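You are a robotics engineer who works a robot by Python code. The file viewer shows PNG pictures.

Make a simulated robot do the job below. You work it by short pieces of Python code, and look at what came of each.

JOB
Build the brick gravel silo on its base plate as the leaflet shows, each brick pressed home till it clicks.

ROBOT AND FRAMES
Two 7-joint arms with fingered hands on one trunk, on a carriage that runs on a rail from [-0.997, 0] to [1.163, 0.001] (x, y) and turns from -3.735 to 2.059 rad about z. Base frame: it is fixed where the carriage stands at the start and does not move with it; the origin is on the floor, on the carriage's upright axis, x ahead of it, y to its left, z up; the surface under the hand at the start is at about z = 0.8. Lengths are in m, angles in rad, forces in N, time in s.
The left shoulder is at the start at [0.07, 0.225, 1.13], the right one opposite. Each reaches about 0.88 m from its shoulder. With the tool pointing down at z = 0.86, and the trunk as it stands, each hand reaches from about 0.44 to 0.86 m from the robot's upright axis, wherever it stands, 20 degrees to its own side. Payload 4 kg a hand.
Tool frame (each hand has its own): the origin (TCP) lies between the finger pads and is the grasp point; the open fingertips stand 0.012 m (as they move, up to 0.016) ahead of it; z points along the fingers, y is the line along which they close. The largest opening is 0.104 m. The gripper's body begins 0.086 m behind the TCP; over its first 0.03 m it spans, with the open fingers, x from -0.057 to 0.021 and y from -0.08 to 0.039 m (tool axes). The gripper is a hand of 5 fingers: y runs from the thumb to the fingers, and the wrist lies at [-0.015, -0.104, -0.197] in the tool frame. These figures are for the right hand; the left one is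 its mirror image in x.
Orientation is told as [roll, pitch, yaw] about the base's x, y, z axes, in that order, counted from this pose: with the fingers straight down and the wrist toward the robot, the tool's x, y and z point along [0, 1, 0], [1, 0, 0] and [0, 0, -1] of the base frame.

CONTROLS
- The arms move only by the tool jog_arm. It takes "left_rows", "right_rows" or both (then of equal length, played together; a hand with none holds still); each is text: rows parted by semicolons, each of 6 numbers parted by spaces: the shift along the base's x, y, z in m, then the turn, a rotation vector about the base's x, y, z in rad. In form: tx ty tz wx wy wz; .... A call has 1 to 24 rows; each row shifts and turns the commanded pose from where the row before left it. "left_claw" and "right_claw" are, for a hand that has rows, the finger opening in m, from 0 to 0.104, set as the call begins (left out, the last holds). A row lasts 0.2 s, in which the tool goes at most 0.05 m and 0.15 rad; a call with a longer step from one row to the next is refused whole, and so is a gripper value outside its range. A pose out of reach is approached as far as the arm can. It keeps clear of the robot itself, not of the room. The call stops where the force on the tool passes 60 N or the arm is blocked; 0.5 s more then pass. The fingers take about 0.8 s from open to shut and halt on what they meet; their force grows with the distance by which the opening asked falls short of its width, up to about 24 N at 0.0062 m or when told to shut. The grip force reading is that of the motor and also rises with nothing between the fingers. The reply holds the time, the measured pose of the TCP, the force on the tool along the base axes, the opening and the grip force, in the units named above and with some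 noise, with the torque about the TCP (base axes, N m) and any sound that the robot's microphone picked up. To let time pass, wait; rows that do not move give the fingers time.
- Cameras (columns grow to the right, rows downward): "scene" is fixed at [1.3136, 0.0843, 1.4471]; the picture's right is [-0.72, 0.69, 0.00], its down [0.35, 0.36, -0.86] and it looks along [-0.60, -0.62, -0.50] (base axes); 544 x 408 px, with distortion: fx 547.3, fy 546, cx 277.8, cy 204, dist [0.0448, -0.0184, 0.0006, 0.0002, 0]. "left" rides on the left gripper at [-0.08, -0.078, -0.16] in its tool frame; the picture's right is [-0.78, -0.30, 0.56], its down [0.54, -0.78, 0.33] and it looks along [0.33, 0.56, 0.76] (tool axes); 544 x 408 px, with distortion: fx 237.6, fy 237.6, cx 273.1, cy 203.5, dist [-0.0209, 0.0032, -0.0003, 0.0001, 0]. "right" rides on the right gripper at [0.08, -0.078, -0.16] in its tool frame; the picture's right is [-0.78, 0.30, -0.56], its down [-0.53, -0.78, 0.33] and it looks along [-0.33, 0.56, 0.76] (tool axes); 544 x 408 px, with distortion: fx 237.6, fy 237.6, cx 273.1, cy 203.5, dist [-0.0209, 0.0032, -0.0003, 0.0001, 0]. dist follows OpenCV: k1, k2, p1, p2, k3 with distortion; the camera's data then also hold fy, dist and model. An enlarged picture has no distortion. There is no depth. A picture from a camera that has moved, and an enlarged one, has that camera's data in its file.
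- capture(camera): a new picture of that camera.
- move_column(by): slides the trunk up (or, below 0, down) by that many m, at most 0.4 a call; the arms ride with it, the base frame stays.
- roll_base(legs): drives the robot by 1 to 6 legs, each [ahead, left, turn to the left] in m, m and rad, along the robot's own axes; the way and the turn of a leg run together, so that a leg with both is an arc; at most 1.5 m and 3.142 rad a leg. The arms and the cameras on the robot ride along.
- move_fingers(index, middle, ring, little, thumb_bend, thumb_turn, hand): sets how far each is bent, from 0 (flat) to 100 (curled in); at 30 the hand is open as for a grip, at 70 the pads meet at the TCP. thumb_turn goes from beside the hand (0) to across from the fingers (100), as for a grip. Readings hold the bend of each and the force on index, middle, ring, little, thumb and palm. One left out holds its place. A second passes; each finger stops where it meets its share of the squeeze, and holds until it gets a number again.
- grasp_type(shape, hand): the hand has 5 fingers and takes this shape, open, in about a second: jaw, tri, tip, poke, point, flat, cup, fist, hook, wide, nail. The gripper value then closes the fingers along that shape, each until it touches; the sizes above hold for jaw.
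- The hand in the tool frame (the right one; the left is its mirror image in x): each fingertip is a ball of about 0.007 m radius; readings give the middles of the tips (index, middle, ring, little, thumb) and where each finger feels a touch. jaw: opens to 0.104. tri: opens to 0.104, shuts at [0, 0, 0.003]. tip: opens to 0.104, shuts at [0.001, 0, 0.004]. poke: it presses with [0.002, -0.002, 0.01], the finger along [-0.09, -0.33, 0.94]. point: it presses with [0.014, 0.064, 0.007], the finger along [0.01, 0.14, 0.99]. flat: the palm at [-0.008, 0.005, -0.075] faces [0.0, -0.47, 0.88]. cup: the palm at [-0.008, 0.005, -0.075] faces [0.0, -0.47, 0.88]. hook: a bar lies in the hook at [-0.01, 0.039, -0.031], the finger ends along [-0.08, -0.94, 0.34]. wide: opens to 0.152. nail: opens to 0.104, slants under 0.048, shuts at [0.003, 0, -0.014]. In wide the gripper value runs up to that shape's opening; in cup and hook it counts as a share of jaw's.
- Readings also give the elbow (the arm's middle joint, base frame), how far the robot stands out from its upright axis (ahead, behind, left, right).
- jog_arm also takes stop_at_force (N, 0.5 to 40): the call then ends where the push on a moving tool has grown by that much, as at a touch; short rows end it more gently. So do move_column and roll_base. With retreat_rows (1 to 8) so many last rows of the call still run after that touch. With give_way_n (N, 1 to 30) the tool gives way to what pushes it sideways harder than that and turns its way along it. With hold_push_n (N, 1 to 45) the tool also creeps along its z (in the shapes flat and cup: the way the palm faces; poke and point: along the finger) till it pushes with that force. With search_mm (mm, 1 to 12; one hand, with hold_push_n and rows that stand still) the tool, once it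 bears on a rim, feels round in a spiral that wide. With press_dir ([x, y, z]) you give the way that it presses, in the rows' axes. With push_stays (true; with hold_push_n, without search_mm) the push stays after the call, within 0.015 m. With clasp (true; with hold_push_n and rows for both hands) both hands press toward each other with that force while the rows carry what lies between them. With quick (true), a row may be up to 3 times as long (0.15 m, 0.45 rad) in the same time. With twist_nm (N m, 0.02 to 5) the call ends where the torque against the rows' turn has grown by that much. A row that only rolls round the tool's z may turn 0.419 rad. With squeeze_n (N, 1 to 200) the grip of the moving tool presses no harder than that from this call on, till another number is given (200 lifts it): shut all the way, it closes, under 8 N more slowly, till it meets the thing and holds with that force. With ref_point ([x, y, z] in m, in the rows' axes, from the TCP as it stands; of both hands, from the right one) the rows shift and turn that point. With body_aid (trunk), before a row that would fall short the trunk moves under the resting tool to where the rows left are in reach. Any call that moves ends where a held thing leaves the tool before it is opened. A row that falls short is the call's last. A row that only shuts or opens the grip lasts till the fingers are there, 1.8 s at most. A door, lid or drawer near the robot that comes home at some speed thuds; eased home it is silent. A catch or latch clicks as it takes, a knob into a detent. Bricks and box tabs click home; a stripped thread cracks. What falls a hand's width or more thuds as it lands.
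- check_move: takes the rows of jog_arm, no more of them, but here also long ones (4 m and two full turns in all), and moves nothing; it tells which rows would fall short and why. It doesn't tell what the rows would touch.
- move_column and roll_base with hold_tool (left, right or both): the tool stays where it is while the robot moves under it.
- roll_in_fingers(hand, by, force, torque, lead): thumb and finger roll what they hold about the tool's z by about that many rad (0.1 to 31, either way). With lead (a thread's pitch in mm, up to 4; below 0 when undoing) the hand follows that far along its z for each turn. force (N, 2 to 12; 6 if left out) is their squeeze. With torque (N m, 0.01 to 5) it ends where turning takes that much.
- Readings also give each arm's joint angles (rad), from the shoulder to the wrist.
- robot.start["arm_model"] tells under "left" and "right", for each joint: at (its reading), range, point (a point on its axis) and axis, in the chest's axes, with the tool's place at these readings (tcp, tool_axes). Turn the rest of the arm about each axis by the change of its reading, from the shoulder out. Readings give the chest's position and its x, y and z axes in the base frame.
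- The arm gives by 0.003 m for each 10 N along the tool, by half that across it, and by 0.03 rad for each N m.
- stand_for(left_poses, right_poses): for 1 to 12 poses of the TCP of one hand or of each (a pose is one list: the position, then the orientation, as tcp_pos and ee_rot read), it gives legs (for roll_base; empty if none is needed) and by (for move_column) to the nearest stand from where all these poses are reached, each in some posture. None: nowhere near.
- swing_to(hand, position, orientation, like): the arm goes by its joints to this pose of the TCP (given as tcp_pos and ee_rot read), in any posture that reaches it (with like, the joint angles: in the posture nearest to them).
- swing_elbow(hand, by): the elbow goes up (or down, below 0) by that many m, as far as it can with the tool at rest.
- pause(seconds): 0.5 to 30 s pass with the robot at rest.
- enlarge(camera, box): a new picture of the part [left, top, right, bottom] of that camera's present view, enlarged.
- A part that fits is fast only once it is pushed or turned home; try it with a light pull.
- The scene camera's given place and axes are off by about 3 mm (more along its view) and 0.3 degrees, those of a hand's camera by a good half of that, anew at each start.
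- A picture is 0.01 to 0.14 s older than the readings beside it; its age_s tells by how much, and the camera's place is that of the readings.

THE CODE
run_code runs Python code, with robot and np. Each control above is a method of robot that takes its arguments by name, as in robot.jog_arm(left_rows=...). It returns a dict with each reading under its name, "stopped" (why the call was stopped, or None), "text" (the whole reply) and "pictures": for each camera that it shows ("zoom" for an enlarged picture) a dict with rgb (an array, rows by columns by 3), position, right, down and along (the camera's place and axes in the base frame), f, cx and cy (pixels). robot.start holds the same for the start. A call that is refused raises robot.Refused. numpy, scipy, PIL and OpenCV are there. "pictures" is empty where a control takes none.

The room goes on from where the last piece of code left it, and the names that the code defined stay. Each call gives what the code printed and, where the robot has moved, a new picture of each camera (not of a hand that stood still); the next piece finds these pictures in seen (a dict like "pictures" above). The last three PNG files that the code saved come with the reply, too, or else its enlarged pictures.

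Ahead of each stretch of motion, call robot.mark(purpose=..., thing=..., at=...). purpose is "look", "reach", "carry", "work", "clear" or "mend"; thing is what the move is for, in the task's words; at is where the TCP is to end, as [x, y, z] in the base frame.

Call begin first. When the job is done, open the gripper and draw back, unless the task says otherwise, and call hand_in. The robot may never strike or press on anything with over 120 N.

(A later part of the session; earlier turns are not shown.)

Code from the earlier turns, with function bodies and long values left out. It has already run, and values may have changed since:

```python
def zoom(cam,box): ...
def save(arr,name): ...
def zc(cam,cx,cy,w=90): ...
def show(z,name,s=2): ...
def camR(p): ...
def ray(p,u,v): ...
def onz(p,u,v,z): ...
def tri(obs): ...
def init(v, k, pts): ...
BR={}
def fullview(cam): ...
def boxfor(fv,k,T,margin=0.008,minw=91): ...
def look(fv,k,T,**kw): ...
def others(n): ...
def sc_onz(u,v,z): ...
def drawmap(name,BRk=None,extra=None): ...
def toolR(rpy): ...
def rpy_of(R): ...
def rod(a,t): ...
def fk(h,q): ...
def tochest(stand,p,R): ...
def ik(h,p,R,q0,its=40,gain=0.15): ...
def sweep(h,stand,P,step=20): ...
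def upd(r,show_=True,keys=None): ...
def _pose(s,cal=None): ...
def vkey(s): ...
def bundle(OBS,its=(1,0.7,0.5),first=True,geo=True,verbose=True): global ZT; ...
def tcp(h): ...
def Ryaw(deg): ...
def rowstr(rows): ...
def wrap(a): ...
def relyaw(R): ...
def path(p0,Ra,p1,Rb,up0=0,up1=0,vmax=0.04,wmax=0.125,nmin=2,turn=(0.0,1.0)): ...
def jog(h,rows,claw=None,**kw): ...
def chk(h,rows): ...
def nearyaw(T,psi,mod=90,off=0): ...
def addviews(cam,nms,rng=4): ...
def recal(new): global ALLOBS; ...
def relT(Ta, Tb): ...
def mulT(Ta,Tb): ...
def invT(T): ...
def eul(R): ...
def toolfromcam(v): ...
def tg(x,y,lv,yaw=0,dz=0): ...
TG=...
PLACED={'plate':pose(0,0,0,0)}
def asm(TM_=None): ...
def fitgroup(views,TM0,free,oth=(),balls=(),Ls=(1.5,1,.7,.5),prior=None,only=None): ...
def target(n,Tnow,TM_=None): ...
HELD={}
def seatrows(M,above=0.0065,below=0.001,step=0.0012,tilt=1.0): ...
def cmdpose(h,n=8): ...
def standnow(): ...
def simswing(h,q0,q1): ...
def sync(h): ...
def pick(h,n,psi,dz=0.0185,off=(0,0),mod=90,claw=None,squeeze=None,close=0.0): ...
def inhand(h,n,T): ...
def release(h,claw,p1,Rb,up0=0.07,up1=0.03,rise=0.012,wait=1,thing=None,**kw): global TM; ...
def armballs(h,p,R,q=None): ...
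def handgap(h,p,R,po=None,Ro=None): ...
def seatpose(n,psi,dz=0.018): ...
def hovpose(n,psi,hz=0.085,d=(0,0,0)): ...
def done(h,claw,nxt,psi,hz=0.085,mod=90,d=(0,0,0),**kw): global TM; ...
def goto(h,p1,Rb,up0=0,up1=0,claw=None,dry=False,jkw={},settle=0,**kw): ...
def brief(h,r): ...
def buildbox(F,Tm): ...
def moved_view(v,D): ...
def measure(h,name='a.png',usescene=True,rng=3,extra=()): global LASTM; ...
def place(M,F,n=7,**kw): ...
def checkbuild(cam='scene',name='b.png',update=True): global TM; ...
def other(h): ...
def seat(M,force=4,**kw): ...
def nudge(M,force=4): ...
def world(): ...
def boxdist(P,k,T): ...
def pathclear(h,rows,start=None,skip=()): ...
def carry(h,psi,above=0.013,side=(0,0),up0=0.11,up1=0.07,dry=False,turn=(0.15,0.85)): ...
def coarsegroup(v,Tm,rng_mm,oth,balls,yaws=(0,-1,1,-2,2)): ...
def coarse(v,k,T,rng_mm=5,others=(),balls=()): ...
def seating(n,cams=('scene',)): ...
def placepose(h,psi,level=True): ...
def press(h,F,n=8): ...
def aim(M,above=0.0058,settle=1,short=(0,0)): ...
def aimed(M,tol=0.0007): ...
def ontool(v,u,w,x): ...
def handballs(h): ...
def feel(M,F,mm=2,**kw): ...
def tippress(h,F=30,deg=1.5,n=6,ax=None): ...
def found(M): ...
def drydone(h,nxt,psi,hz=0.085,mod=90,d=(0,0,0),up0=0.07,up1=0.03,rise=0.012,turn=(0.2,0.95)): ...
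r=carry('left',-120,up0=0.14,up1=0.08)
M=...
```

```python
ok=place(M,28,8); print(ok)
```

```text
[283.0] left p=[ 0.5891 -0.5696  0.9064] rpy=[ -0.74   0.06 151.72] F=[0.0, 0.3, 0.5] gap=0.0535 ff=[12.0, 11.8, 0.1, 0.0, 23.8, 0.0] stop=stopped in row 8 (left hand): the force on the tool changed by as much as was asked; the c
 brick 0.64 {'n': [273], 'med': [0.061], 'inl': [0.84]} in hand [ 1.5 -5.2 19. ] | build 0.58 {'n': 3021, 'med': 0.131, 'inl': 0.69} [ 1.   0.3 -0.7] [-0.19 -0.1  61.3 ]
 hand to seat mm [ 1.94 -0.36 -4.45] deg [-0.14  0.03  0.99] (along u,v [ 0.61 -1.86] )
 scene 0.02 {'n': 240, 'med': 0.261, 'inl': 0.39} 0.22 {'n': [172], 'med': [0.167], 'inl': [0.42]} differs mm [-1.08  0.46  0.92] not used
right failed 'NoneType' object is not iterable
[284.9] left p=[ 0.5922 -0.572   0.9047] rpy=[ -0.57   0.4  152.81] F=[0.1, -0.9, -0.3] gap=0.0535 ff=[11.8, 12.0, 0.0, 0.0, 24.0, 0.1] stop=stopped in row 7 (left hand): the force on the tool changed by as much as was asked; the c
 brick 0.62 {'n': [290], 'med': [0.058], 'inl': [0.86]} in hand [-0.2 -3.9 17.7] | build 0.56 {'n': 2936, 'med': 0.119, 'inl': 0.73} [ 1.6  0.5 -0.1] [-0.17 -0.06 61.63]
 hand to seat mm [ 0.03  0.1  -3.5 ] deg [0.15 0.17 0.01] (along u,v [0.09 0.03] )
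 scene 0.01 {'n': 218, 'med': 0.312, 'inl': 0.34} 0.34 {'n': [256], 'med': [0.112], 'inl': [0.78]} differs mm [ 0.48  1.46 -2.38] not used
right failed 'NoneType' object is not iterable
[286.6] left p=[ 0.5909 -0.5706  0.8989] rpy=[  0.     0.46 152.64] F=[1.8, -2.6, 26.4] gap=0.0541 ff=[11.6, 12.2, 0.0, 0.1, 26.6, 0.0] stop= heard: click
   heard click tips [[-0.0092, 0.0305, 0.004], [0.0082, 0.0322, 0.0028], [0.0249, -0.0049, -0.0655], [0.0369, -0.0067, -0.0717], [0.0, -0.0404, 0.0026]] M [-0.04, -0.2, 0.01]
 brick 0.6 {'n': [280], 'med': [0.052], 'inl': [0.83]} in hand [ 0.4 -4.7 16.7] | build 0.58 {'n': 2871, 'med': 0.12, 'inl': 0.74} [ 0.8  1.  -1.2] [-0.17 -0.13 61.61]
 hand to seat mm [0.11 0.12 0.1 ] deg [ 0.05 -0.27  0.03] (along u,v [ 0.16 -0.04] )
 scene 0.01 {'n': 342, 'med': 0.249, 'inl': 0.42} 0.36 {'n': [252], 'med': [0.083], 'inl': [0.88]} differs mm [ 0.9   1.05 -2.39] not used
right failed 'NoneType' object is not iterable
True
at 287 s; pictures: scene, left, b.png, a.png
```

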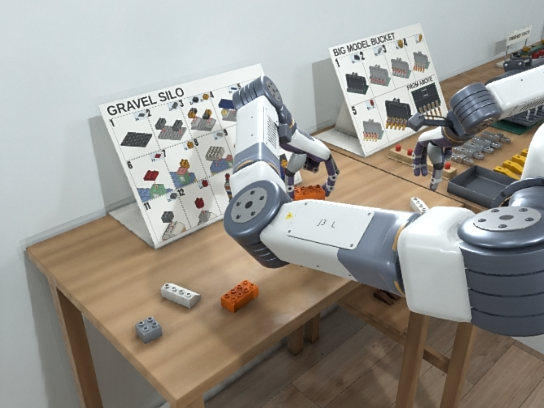

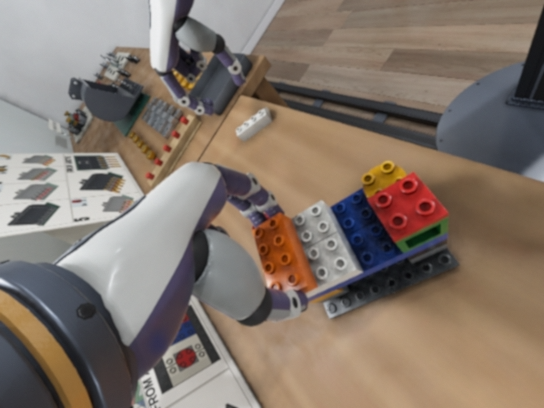

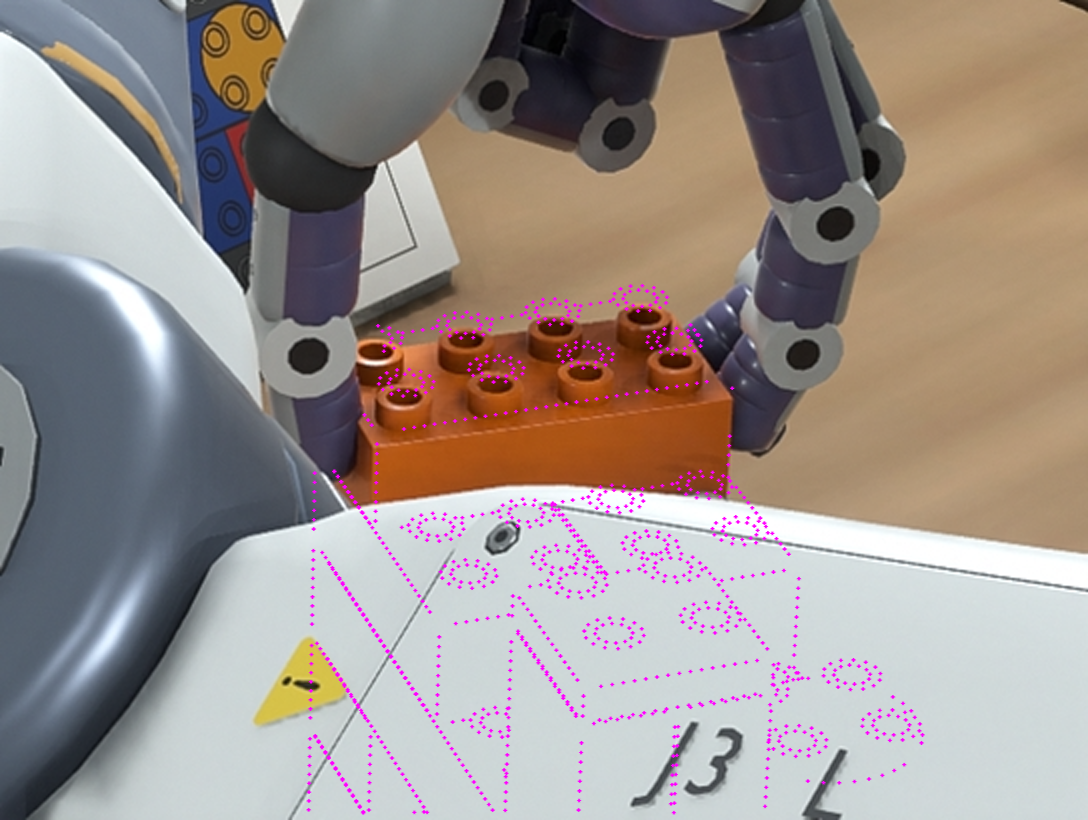

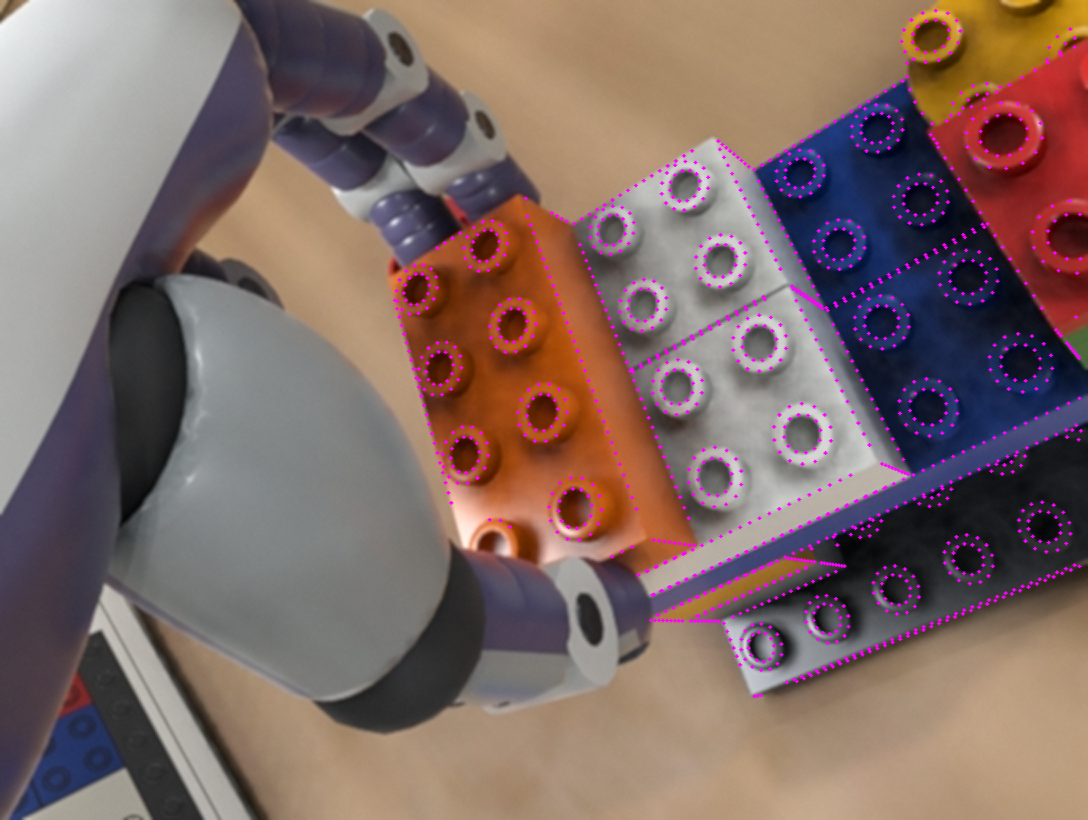

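```python
drydone('left','orange2',-83,mod=180,up0=0.10,up1=0.06)
```

```text
10 hand-orange1:-4 hand-orange1:12 hand-orange1:33 hand-redplate:38 hand-redplate:36 hand-redplate:42 hand-redplate:58 hand-redplate:80 hand-orange2:62 hand-orange2:49
at 287 s; pictures: none, as the robot has not moved
```

```python
r=done('left',0.082,'orange2',-83,mod=180,up0=0.10,up1=0.06)
checkbuild('scene')
if not r['stopped']:
    ok=pick('left','orange2',-83,mod=180)
    if ok:
        carry('left',-120,side=(0.005,0),up0=0.15,up1=0.10,dry=True); p,Rb=placepose('left',-120); print(p,handgap('left',p,Rb))
```

```text
commanded minus measured mm [  0.6  -0.6 -15.6] F 26.4
[289.7] left p=[ 0.8376 -0.5049  0.8872] rpy=[  -0.29   -0.11 -173.32] F=[-0.4, 0.6, -0.1] gap=0.0812 ff=[0.0, 0.0, 0.0, 0.0, 0.1, 0.0] stop=
   off by mm [-0.5  0.1  1.7] deg [ 0.27  0.15 -0.05] q [0.908, 0.866, -0.794, 1.765, 1.649, -1.396, -0.759]
 build from scene 0.57 {'n': 2313, 'med': 0.104, 'inl': 0.79} shift mm [-0.57 -1.55  0.  ] at [ 0.6177 -0.5323  0.8005] yaw 61.71 ok
[291.1] left p=[ 0.8378 -0.5051  0.8198] rpy=[   0.11    0.29 -173.26] F=[-0.2, 0.9, 0.7] gap=0.0812 ff=[0.0, 0.0, 0.1, 0.1, 0.1, 0.0] stop=
   off by mm [-0.3 -0.1  0.8] deg [-0.08 -0.3   0.01]
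[292.5] left p=[ 0.8378 -0.5052  0.8197] rpy=[   0.11    0.23 -173.21] F=[-0.1, 0.4, -0.4] gap=0.0582 ff=[4.5, 3.4, 0.0, 0.0, 8.1, 0.0] stop=
   tips [[-0.0092, 0.0339, 0.0042], [0.0081, 0.0354, 0.0044], [0.025, -0.0068, -0.0553], [0.0358, -0.0084, -0.0622], [-0.0002, -0.0402, 0.0038]] touch [[-0.0082, 0.0294, 0.0044], [0.0088, 0.0285, 0.0037], None, None, [-0.0006, -0.0341, 0.0034]]
   in hand 0.35 {'n': [201], 'med': [0.116], 'inl': [0.45]} [ 0.4 -3.9 20.7] moved [ 3.8 -0.2 -1.5] [   0.54    1.8  -173.33] was -173.27
   clearance slope1:41 slope1:41 slope1:52 hand-redplate:71 hand-redplate:51 redplate:39 redplate:33 redplate:34 redplate:27 orange1:7 orange1:5
   not carried
[ 0.60664147 -0.54455207  0.90448158] 0.122
at 292 s; pictures: scene, left, b.png, c.png
```

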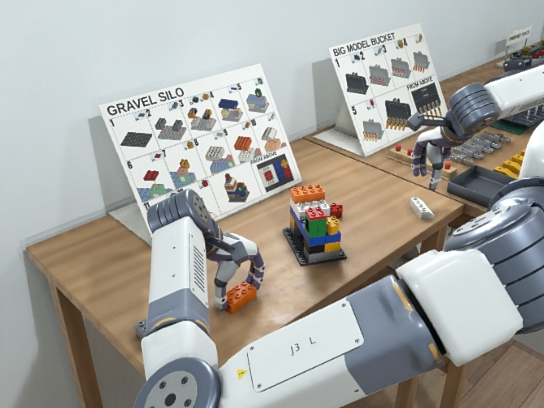

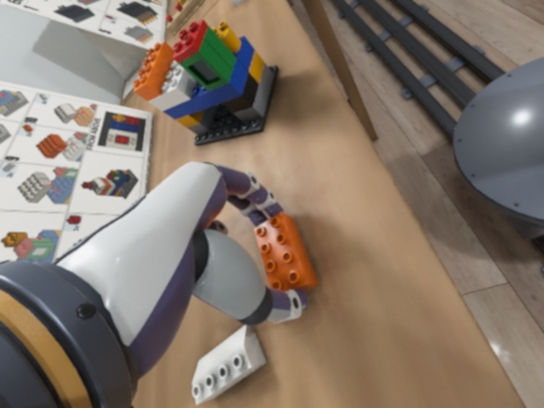

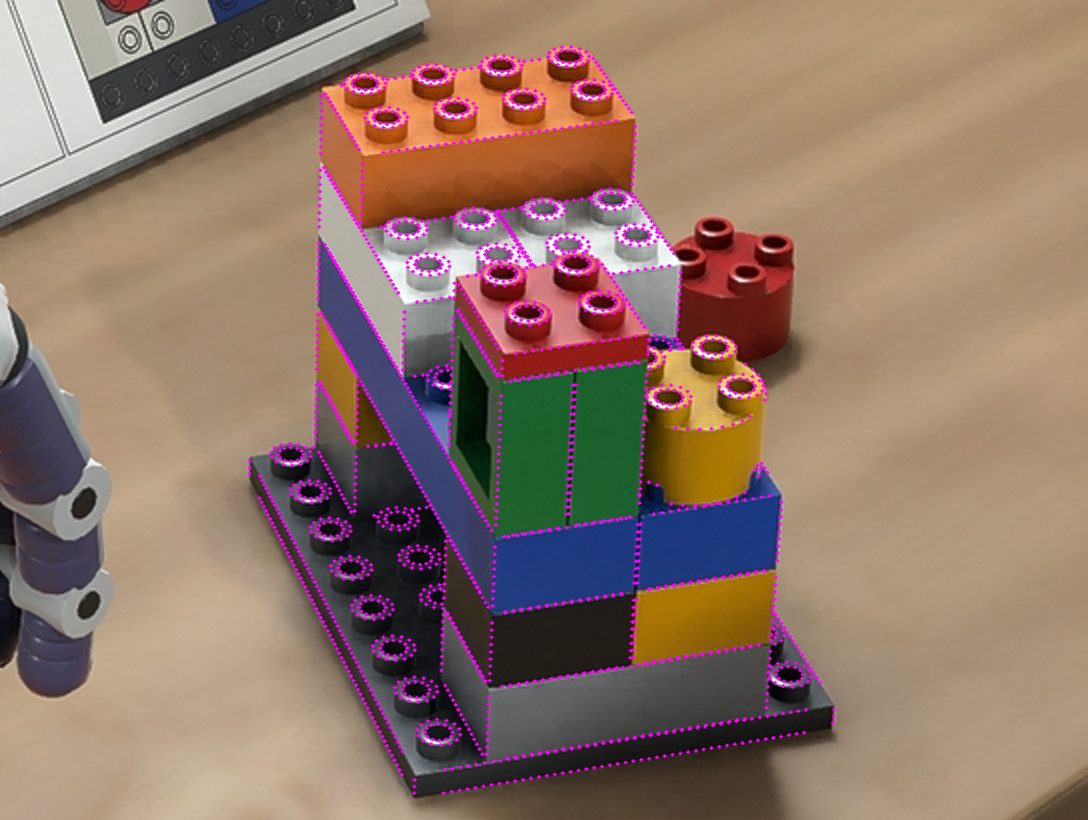

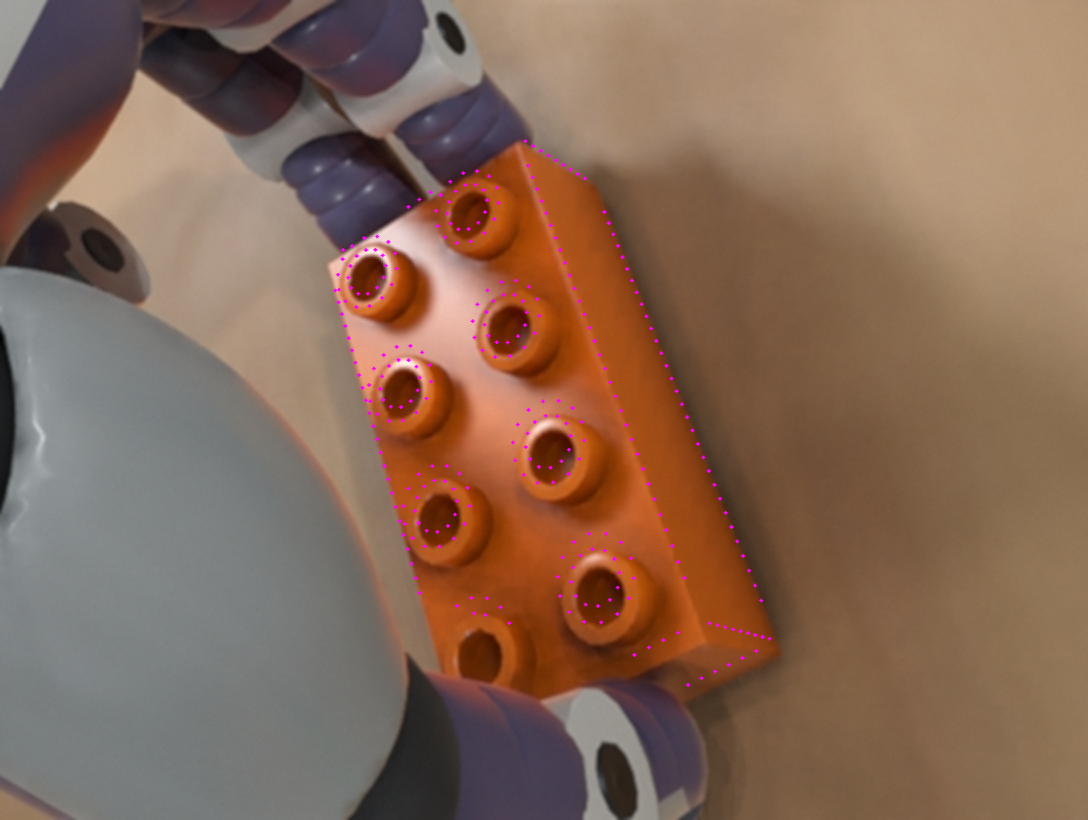

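```python
def inhand(h,n,T,rng=7):
    k=BR[n][0]; F=fullview(h); v=look(F,k,T); bs=handballs(h); best=None
    for dy in (0,-2.5,2.5):
        T1,s=coarse(v,k,(T[0],Rz(np.radians(dy))@T[1]),rng,(),bs)
        if best is None or s>best[1]: best=(T1,s)
    T1,s=best; T1,info=fit([v],k,T1,free=range(6),balls=bs,Ls=(1,.7,.5,.4),prior=[1,1,1,3,3,3])
    HELD[h]=(n,relT(tcp(h),T1)); print('   in hand',round(s,2),info,(HELD[h][1][0]*1e3).round(1),'moved',((T1[0]-T[0])*1e3).round(1),eul(T1[1]),'was',eul(T[1])[2])
    save(overlay(v,[(k,T1)],balls=bs),'c.png'); return info['inl'][0]>0.7
ok=inhand('left','orange2',BR['orange2'][1])
if ok:
    r=carry('left',-120,side=(0.006,0),up0=0.15,up1=0.10)
    if r is not None: M=measure('left',extra=['right'],rng=4)
```

```text
in hand 0.54 {'n': [297], 'med': [0.052], 'inl': [0.89]} [ 0.  -5.2 20.1] moved [ 5.   0.3 -0.8] [   0.13    0.1  -174.36] was -173.27
   clearance slope1:41 slope1:41 slope1:51 hand-redplate:71 hand-redplate:51 redplate:40 redplate:34 redplate:35 redplate:27 orange1:8 orange1:6
[295.2] left p=[ 0.6093 -0.5367  0.9165] rpy=[  0.     0.4  153.09] F=[-0.9, 0.0, -0.1] gap=0.0547 ff=[12.4, 11.3, 0.0, 0.0, 23.7, 0.0] stop=
   off by mm [ 1.6  2.  -0.2] deg [-0.14 -0.23  0.23]
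   q [1.213, 0.18, -1.007, 1.248, 1.637, -1.606, -1.066] elbow [0.9122, -0.3864, 1.0255]
 brick 0.67 {'n': [292], 'med': [0.055], 'inl': [0.9]} in hand [ 0.9 -4.  19.1] | build 0.6 {'n': 3204, 'med': 0.126, 'inl': 0.66} [ 1.8  0.9 -1.2] [-0.32 -0.1  61.71]
 hand to seat mm [ -1.22  -5.94 -14.95] deg [ 1.29 -0.41 -0.16] (along u,v [-5.83 -1.66] )
 scene 0.1 {'n': 992, 'med': 0.097, 'inl': 0.73} 0.63 {'n': [296], 'med': [0.072], 'inl': [0.91]} differs mm [ 0.03  0.23 -0.3 ] not used
right failed 'NoneType' object is not iterable
at 295 s; pictures: scene, left, c.png, b.png, a.png
```

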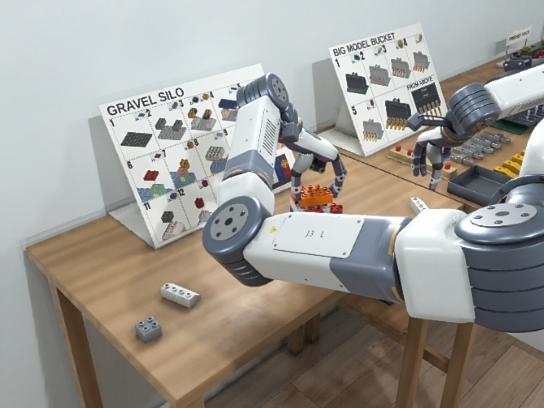

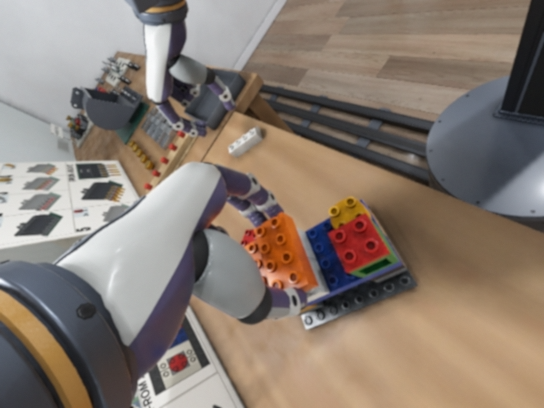

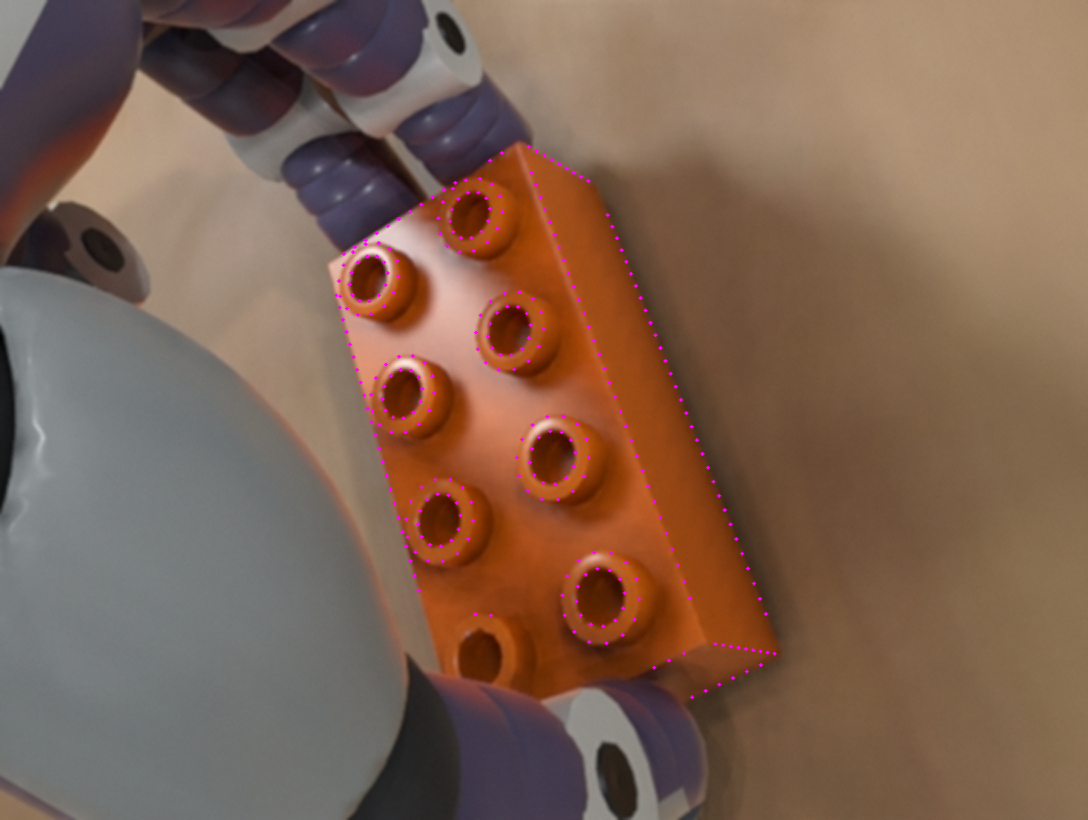

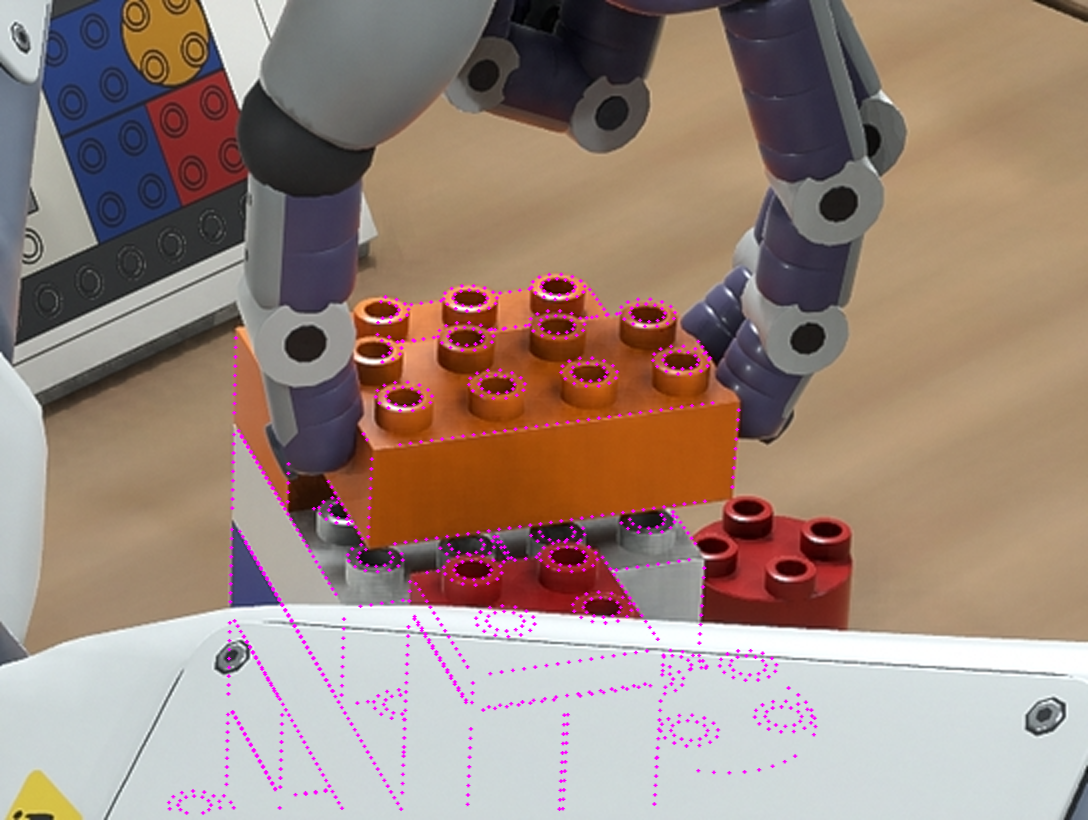

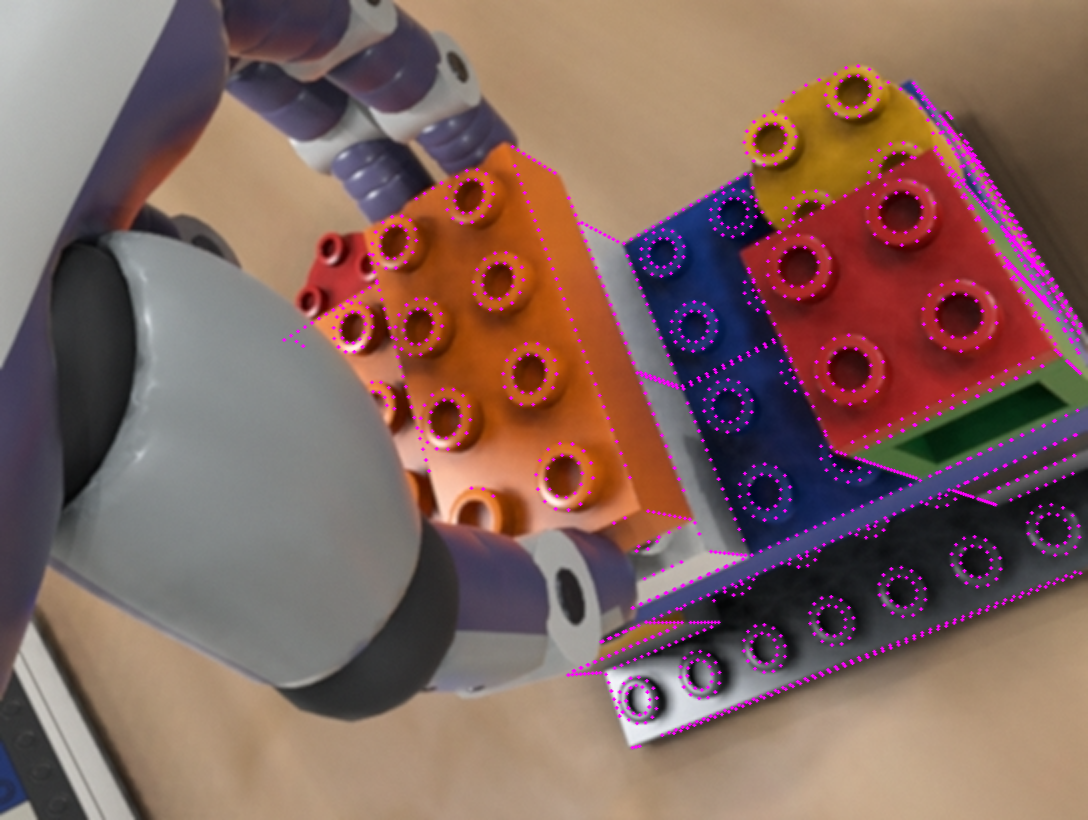

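```python
ok=place(M,28,8); print(ok)
```

```text
[297.4] left p=[ 0.6066 -0.5442  0.9061] rpy=[ -1.38   0.11 152.98] F=[-0.7, -0.8, -0.2] gap=0.0546 ff=[12.3, 11.4, 0.0, 0.1, 24.0, 0.0] stop=stopped in row 8 (left hand): the force on the tool changed by as much as was asked; the c
 brick 0.67 {'n': [292], 'med': [0.05], 'inl': [0.89]} in hand [ 0.5 -4.5 18.5] | build 0.58 {'n': 3325, 'med': 0.156, 'inl': 0.62} [0.8 0.3 0.4] [-0.24 -0.24 61.48]
 hand to seat mm [-0.22  0.15 -3.54] deg [ 0.48 -0.33 -0.16] (along u,v [0.01 0.28] )
 scene 0.08 {'n': 803, 'med': 0.095, 'inl': 0.74} 0.66 {'n': [284], 'med': [0.068], 'inl': [0.93]} differs mm [-0.07  0.19 -0.12] not used
right failed 'NoneType' object is not iterable
[299.2] left p=[ 0.6063 -0.5427  0.9002] rpy=[ -0.63   0.06 152.98] F=[2.6, -0.7, 25.3] gap=0.0545 ff=[11.8, 11.6, 0.1, 0.0, 25.4, 0.1] stop= heard: click
   heard click tips [[-0.008, 0.0316, 0.0043], [0.0092, 0.0318, 0.0034], [0.0244, -0.0047, -0.0649], [0.0371, -0.0044, -0.0697], [0.0006, -0.0412, 0.0027]] M [-0.08, -0.08, 0.03]
 brick 0.66 {'n': [273], 'med': [0.07], 'inl': [0.9]} in hand [ 2.4 -4.6 16.1] | build 0.57 {'n': 3115, 'med': 0.153, 'inl': 0.62} [-0.1 -0.2  0.6] [-0.27 -0.23 61.48]
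 hand to seat mm [0.01 0.22 0.21] deg [ 0.49 -0.44 -0.03] (along u,v [0.2 0.1] )
 scene 0.1 {'n': 916, 'med': 0.093, 'inl': 0.77} 0.6 {'n': [271], 'med': [0.078], 'inl': [0.89]} differs mm [-0.13  0.07  0.08] not used
right failed 'NoneType' object is not iterable
True
at 299 s; pictures: scene, left, b.png, a.png
```

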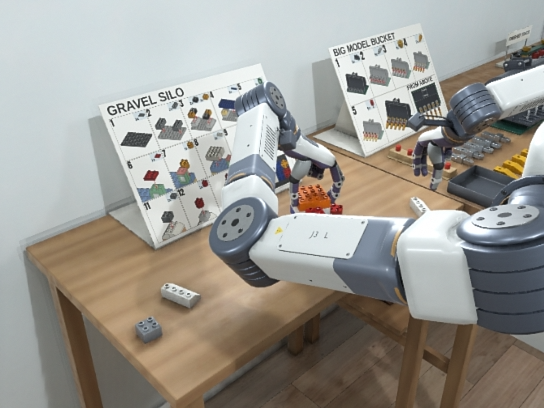

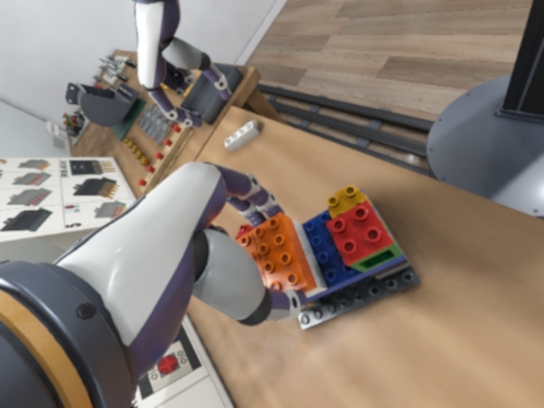

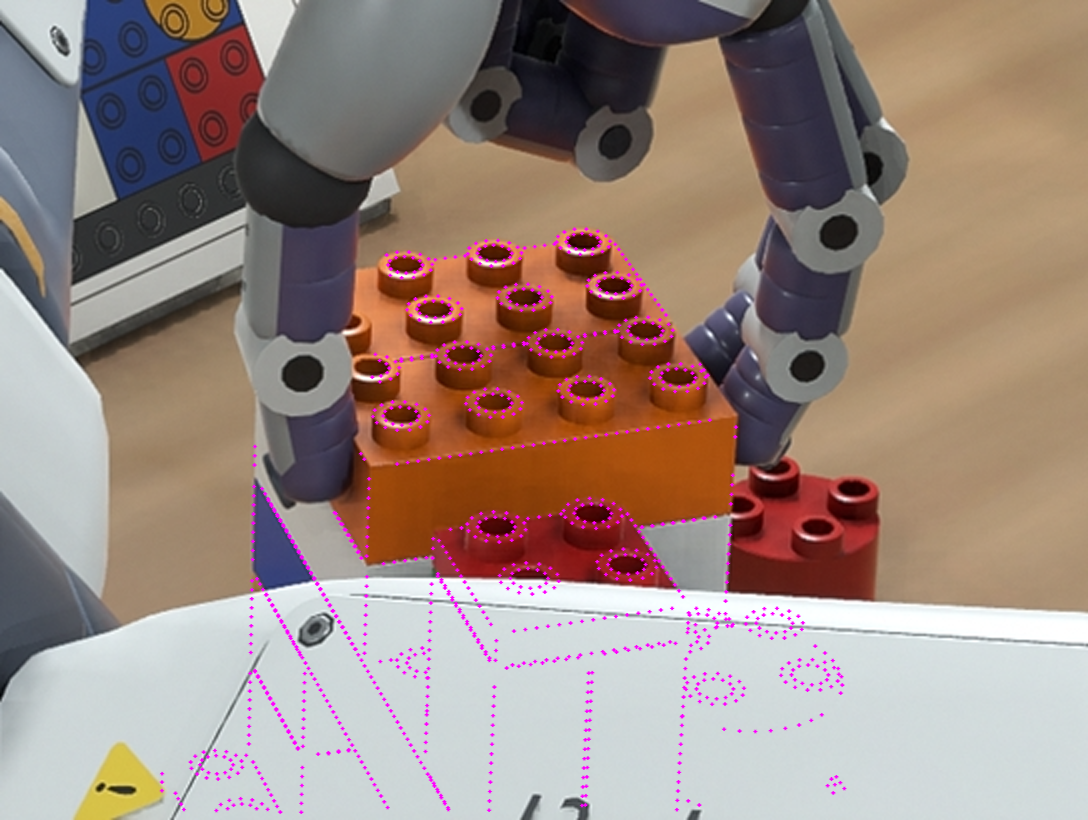

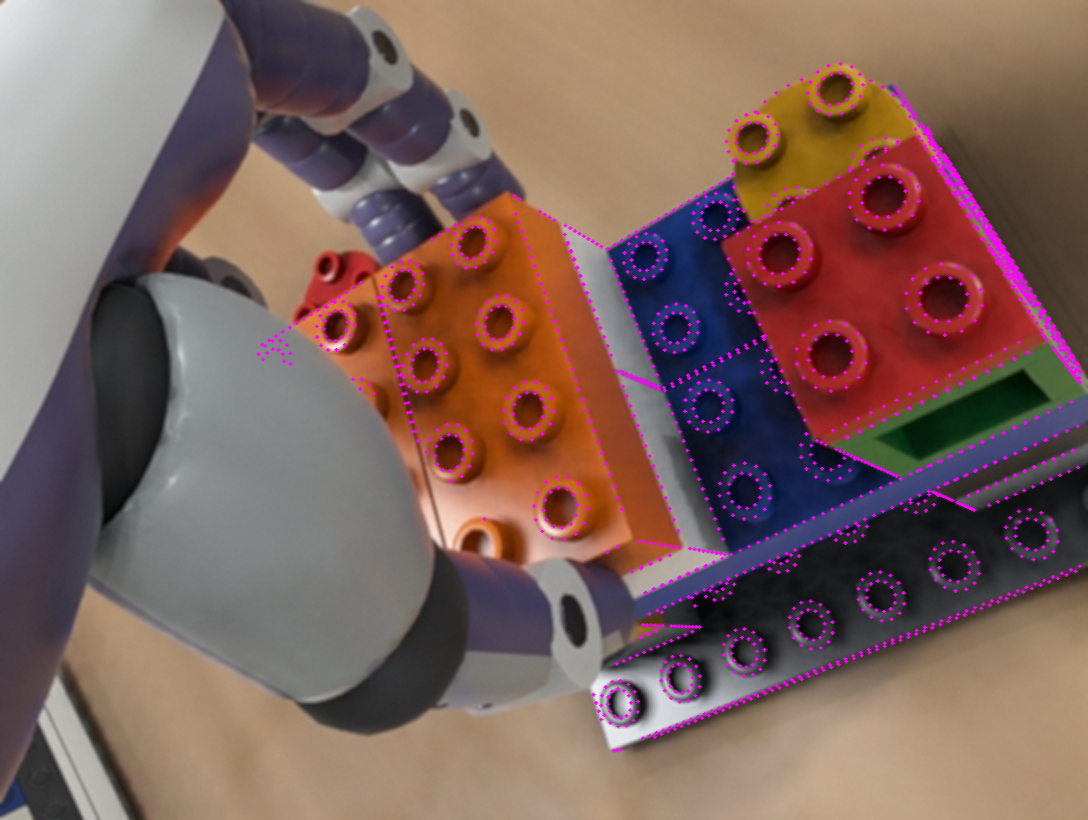

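```python
drydone('left','slope1',16,mod=360,up0=0.11,up1=0.06)
print(nearyaw(BR['slope1'][1],16,360),nearyaw(BR['slope2'][1],-33,360))
print(G, KIND['slope'])
```

```text
23 hand-orange2:-2 hand-orange2:14 hand-orange2:34 hand-redplate:43 hand-redplate:45 hand-redplate:48 hand-redplate:55 hand-redplate:63 hand-redplate:72 hand-redplate:82 hand-redplate:94 hand-redplate:105 hand-redplate:118 hand-slope1:125 hand-slope1:119 hand-slope1:113 hand-slope1:108 hand-slope1:102 hand-slope1:94 hand-slope1:85 hand-slope1:75 hand-slope1:61 hand-slope1:49
-73.6431224345587 -123.24905733797323
{'P': 0.016, 'H': np.float64(0.018984240383643824), 'PH': np.float64(0.006126566595161552), 'ro': np.float64(0.004605268540086494), 'ri': np.float64(0.002922464175267586), 'sh': np.float64(0.004196847329610642), 'gap': np.float64(0.00028363469168447093), 'lip': np.float64(0.006888907857987876)} (4, 2, 'H', 'slope')
at 299 s; pictures: none, as the robot has not moved
```

```python
r=done('left',0.082,'slope1',16,mod=360,up0=0.11,up1=0.06,wmax=0.146)
checkbuild('scene')
if not r['stopped']:
    ok=pick('right','slope2',-33,dz=0.015,off=(0.0025,0),mod=360,claw=0.080)
    if ok:
        carry('right',60,up0=0.17,up1=0.08,dry=True); p,Rb=placepose('right',60); print(p,np.degrees(relyaw(Rb)),handgap('right',p,Rb))
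```

```text
commanded minus measured mm [  0.2  -2.1 -15.7] F 25.3
[304.2] left p=[ 0.908  -0.583   0.8851] rpy=[ -0.17  -0.06 -73.57] F=[-0.2, 0.4, 0.7] gap=0.0836 ff=[0.1, 0.1, 0.0, 0.1, 0.0, 0.0] stop=
   off by mm [-0.5 -0.1 -0.4] deg [-0.1   0.15  0.08] q [0.96, 0.866, -0.937, 1.909, 0.667, -1.529, 1.089]
 build from scene 0.56 {'n': 2360, 'med': 0.1, 'inl': 0.8} shift mm [ 0.23 -1.25  0.  ] at [ 0.6178 -0.5337  0.8005] yaw 61.35 ok
[305.6] right p=[ 0.3477 -0.4547  0.8151] rpy=[   0.17   -0.17 -123.47] F=[-1.2, -0.6, -0.8] gap=0.0804 ff=[0.1, 0.0, 0.0, 0.0, 0.1, 0.0] stop=
   off by mm [ 0.3  0.7 -0.4] deg [-0.24 -0.05 -0.22]
[307.0] right p=[ 0.3477 -0.4548  0.8154] rpy=[   0.17   -0.17 -123.53] F=[0.9, 0.7, -0.1] gap=0.0584 ff=[7.5, 7.8, 0.0, 0.0, 15.3, 0.0] stop=
   tips [[0.0094, 0.035, 0.0036], [-0.0094, 0.0345, 0.004], [-0.0252, -0.0068, -0.0568], [-0.0363, -0.0083, -0.0634], [0.0002, -0.0382, 0.0032]] touch [[0.0082, 0.03, 0.0042], [-0.0085, 0.0302, 0.0039], None, None, [-0.0004, -0.033, 0.0035]]
   in hand 0.71 {'n': [201], 'med': [0.026], 'inl': [0.98]} [-5.3  1.3 13.3] moved [-2.7  1.   1.6] [  -0.48   -0.13 -122.95] was -123.25
   clearance hand-rround:153 hand-rround:151 hand-rround:146 hand-rround:138 hand-rround:132 rround:128 rround:126 hand-orange1:113 hand-orange1:99 hand-orange1:87 hand-orange1:77 hand-orange1:68 hand-orange1:61 orange1:56 orange1:53 orange1:50 orange1:42 orange1:22 orange1:9
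   not carried
[ 0.59459613 -0.5711897   0.91676564] 60.76772612172507 0.158
at 307 s; pictures: scene, right, left, b.png, c.png
```

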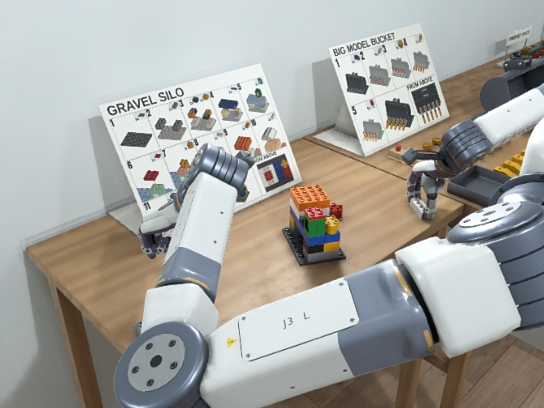

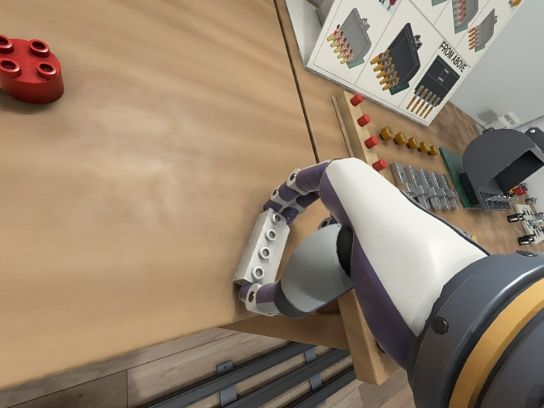

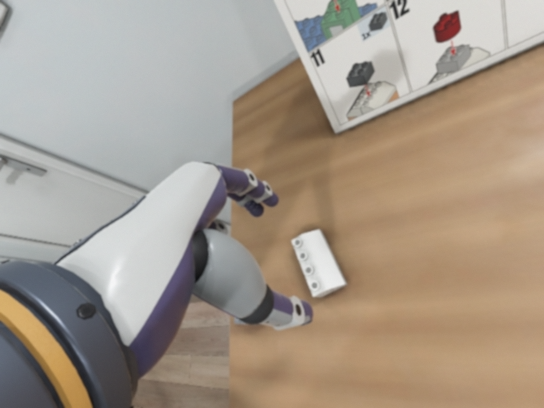

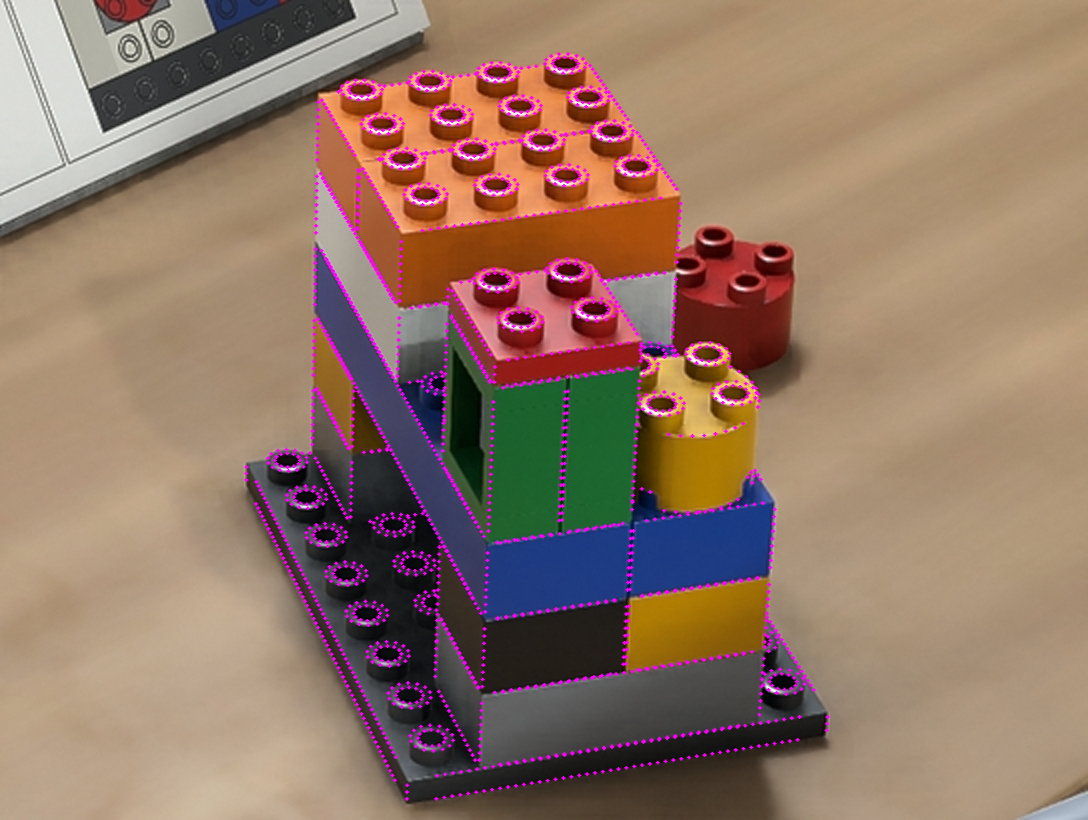

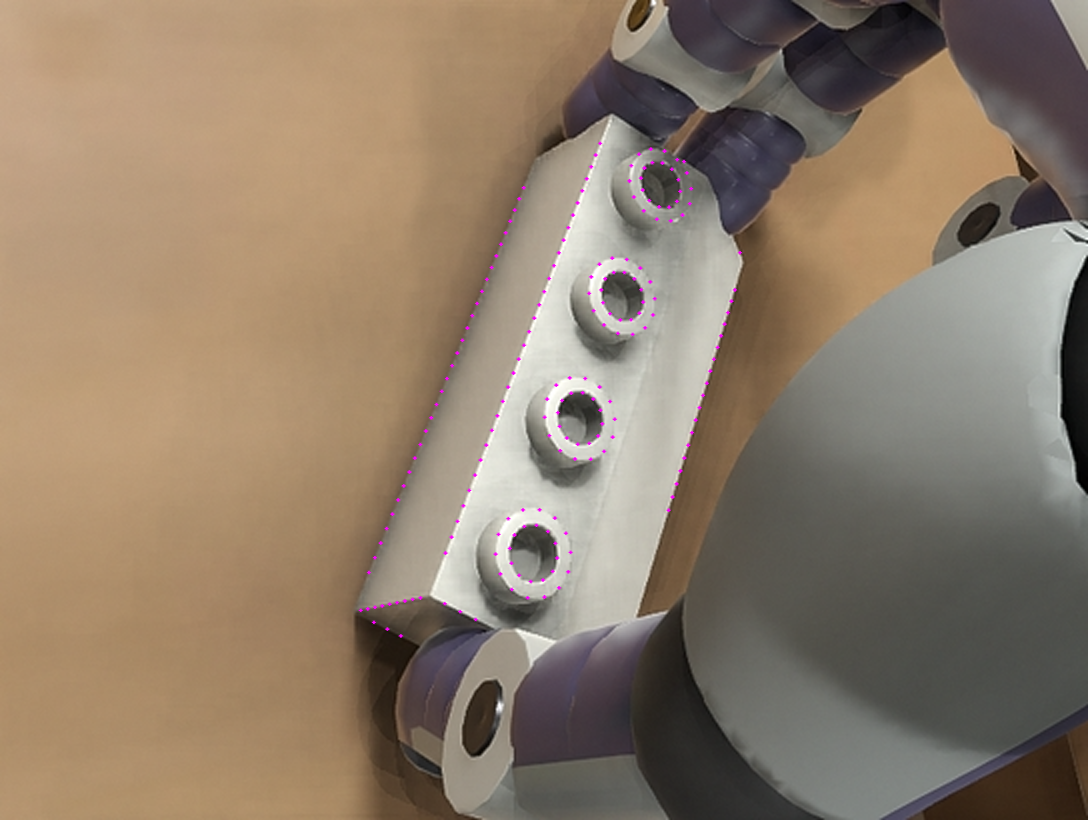

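```python
r=carry('right',60,up0=0.15,up1=0.07)
if r is not None: M=measure('right',extra=['left'],rng=4)
```

```text
clearance hand-rround:153 hand-rround:149 hand-rround:140 hand-rround:128 hand-rround:122 rround:118 rround:116 hand-orange1:101 hand-orange1:87 hand-orange1:74 hand-orange1:63 hand-orange1:54 orange1:48 orange1:44 orange1:43 orange1:38 orange1:22 orange1:9
[311.1] right p=[ 0.5953 -0.5699  0.9282] rpy=[  0.63  -0.06 -29.28] F=[0.4, 0.4, 0.4] gap=0.0538 ff=[11.8, 11.3, 0.1, 0.0, 23.2, 0.0] stop=
   off by mm [ 0.7  1.3 -1.6] deg [-0.02 -0.01 -0.05]
   q [1.667, 0.649, -1.719, 1.688, 1.663, -0.826, -0.028] elbow [0.2293, -0.3568, 1.1575]
 brick 0.62 {'n': [201], 'med': [0.037], 'inl': [0.96]} in hand [-4.7 -1.3 14. ] | build 0.6 {'n': 3417, 'med': 0.076, 'inl': 0.86} [-1.5 -0.2 -0.4] [-0.04 -0.07 61.39]
 hand to seat mm [  1.25  -2.83 -11.76] deg [ 0.41 -0.2  -0.16] (along u,v [-1.91 -2.44] )
 scene 0.6 {'n': 2884, 'med': 0.102, 'inl': 0.78} 0.63 {'n': [176], 'med': [0.055], 'inl': [0.94]} differs mm [ 0.19 -0.08 -0.16] used
 both to seat mm [  1.17  -2.65 -11.52] deg [ 0.45 -0.13 -0.2 ] (along u,v [-1.79 -2.29] )
left failed 'NoneType' object is not iterable
at 311 s; pictures: scene, right, b.png, a.png
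```

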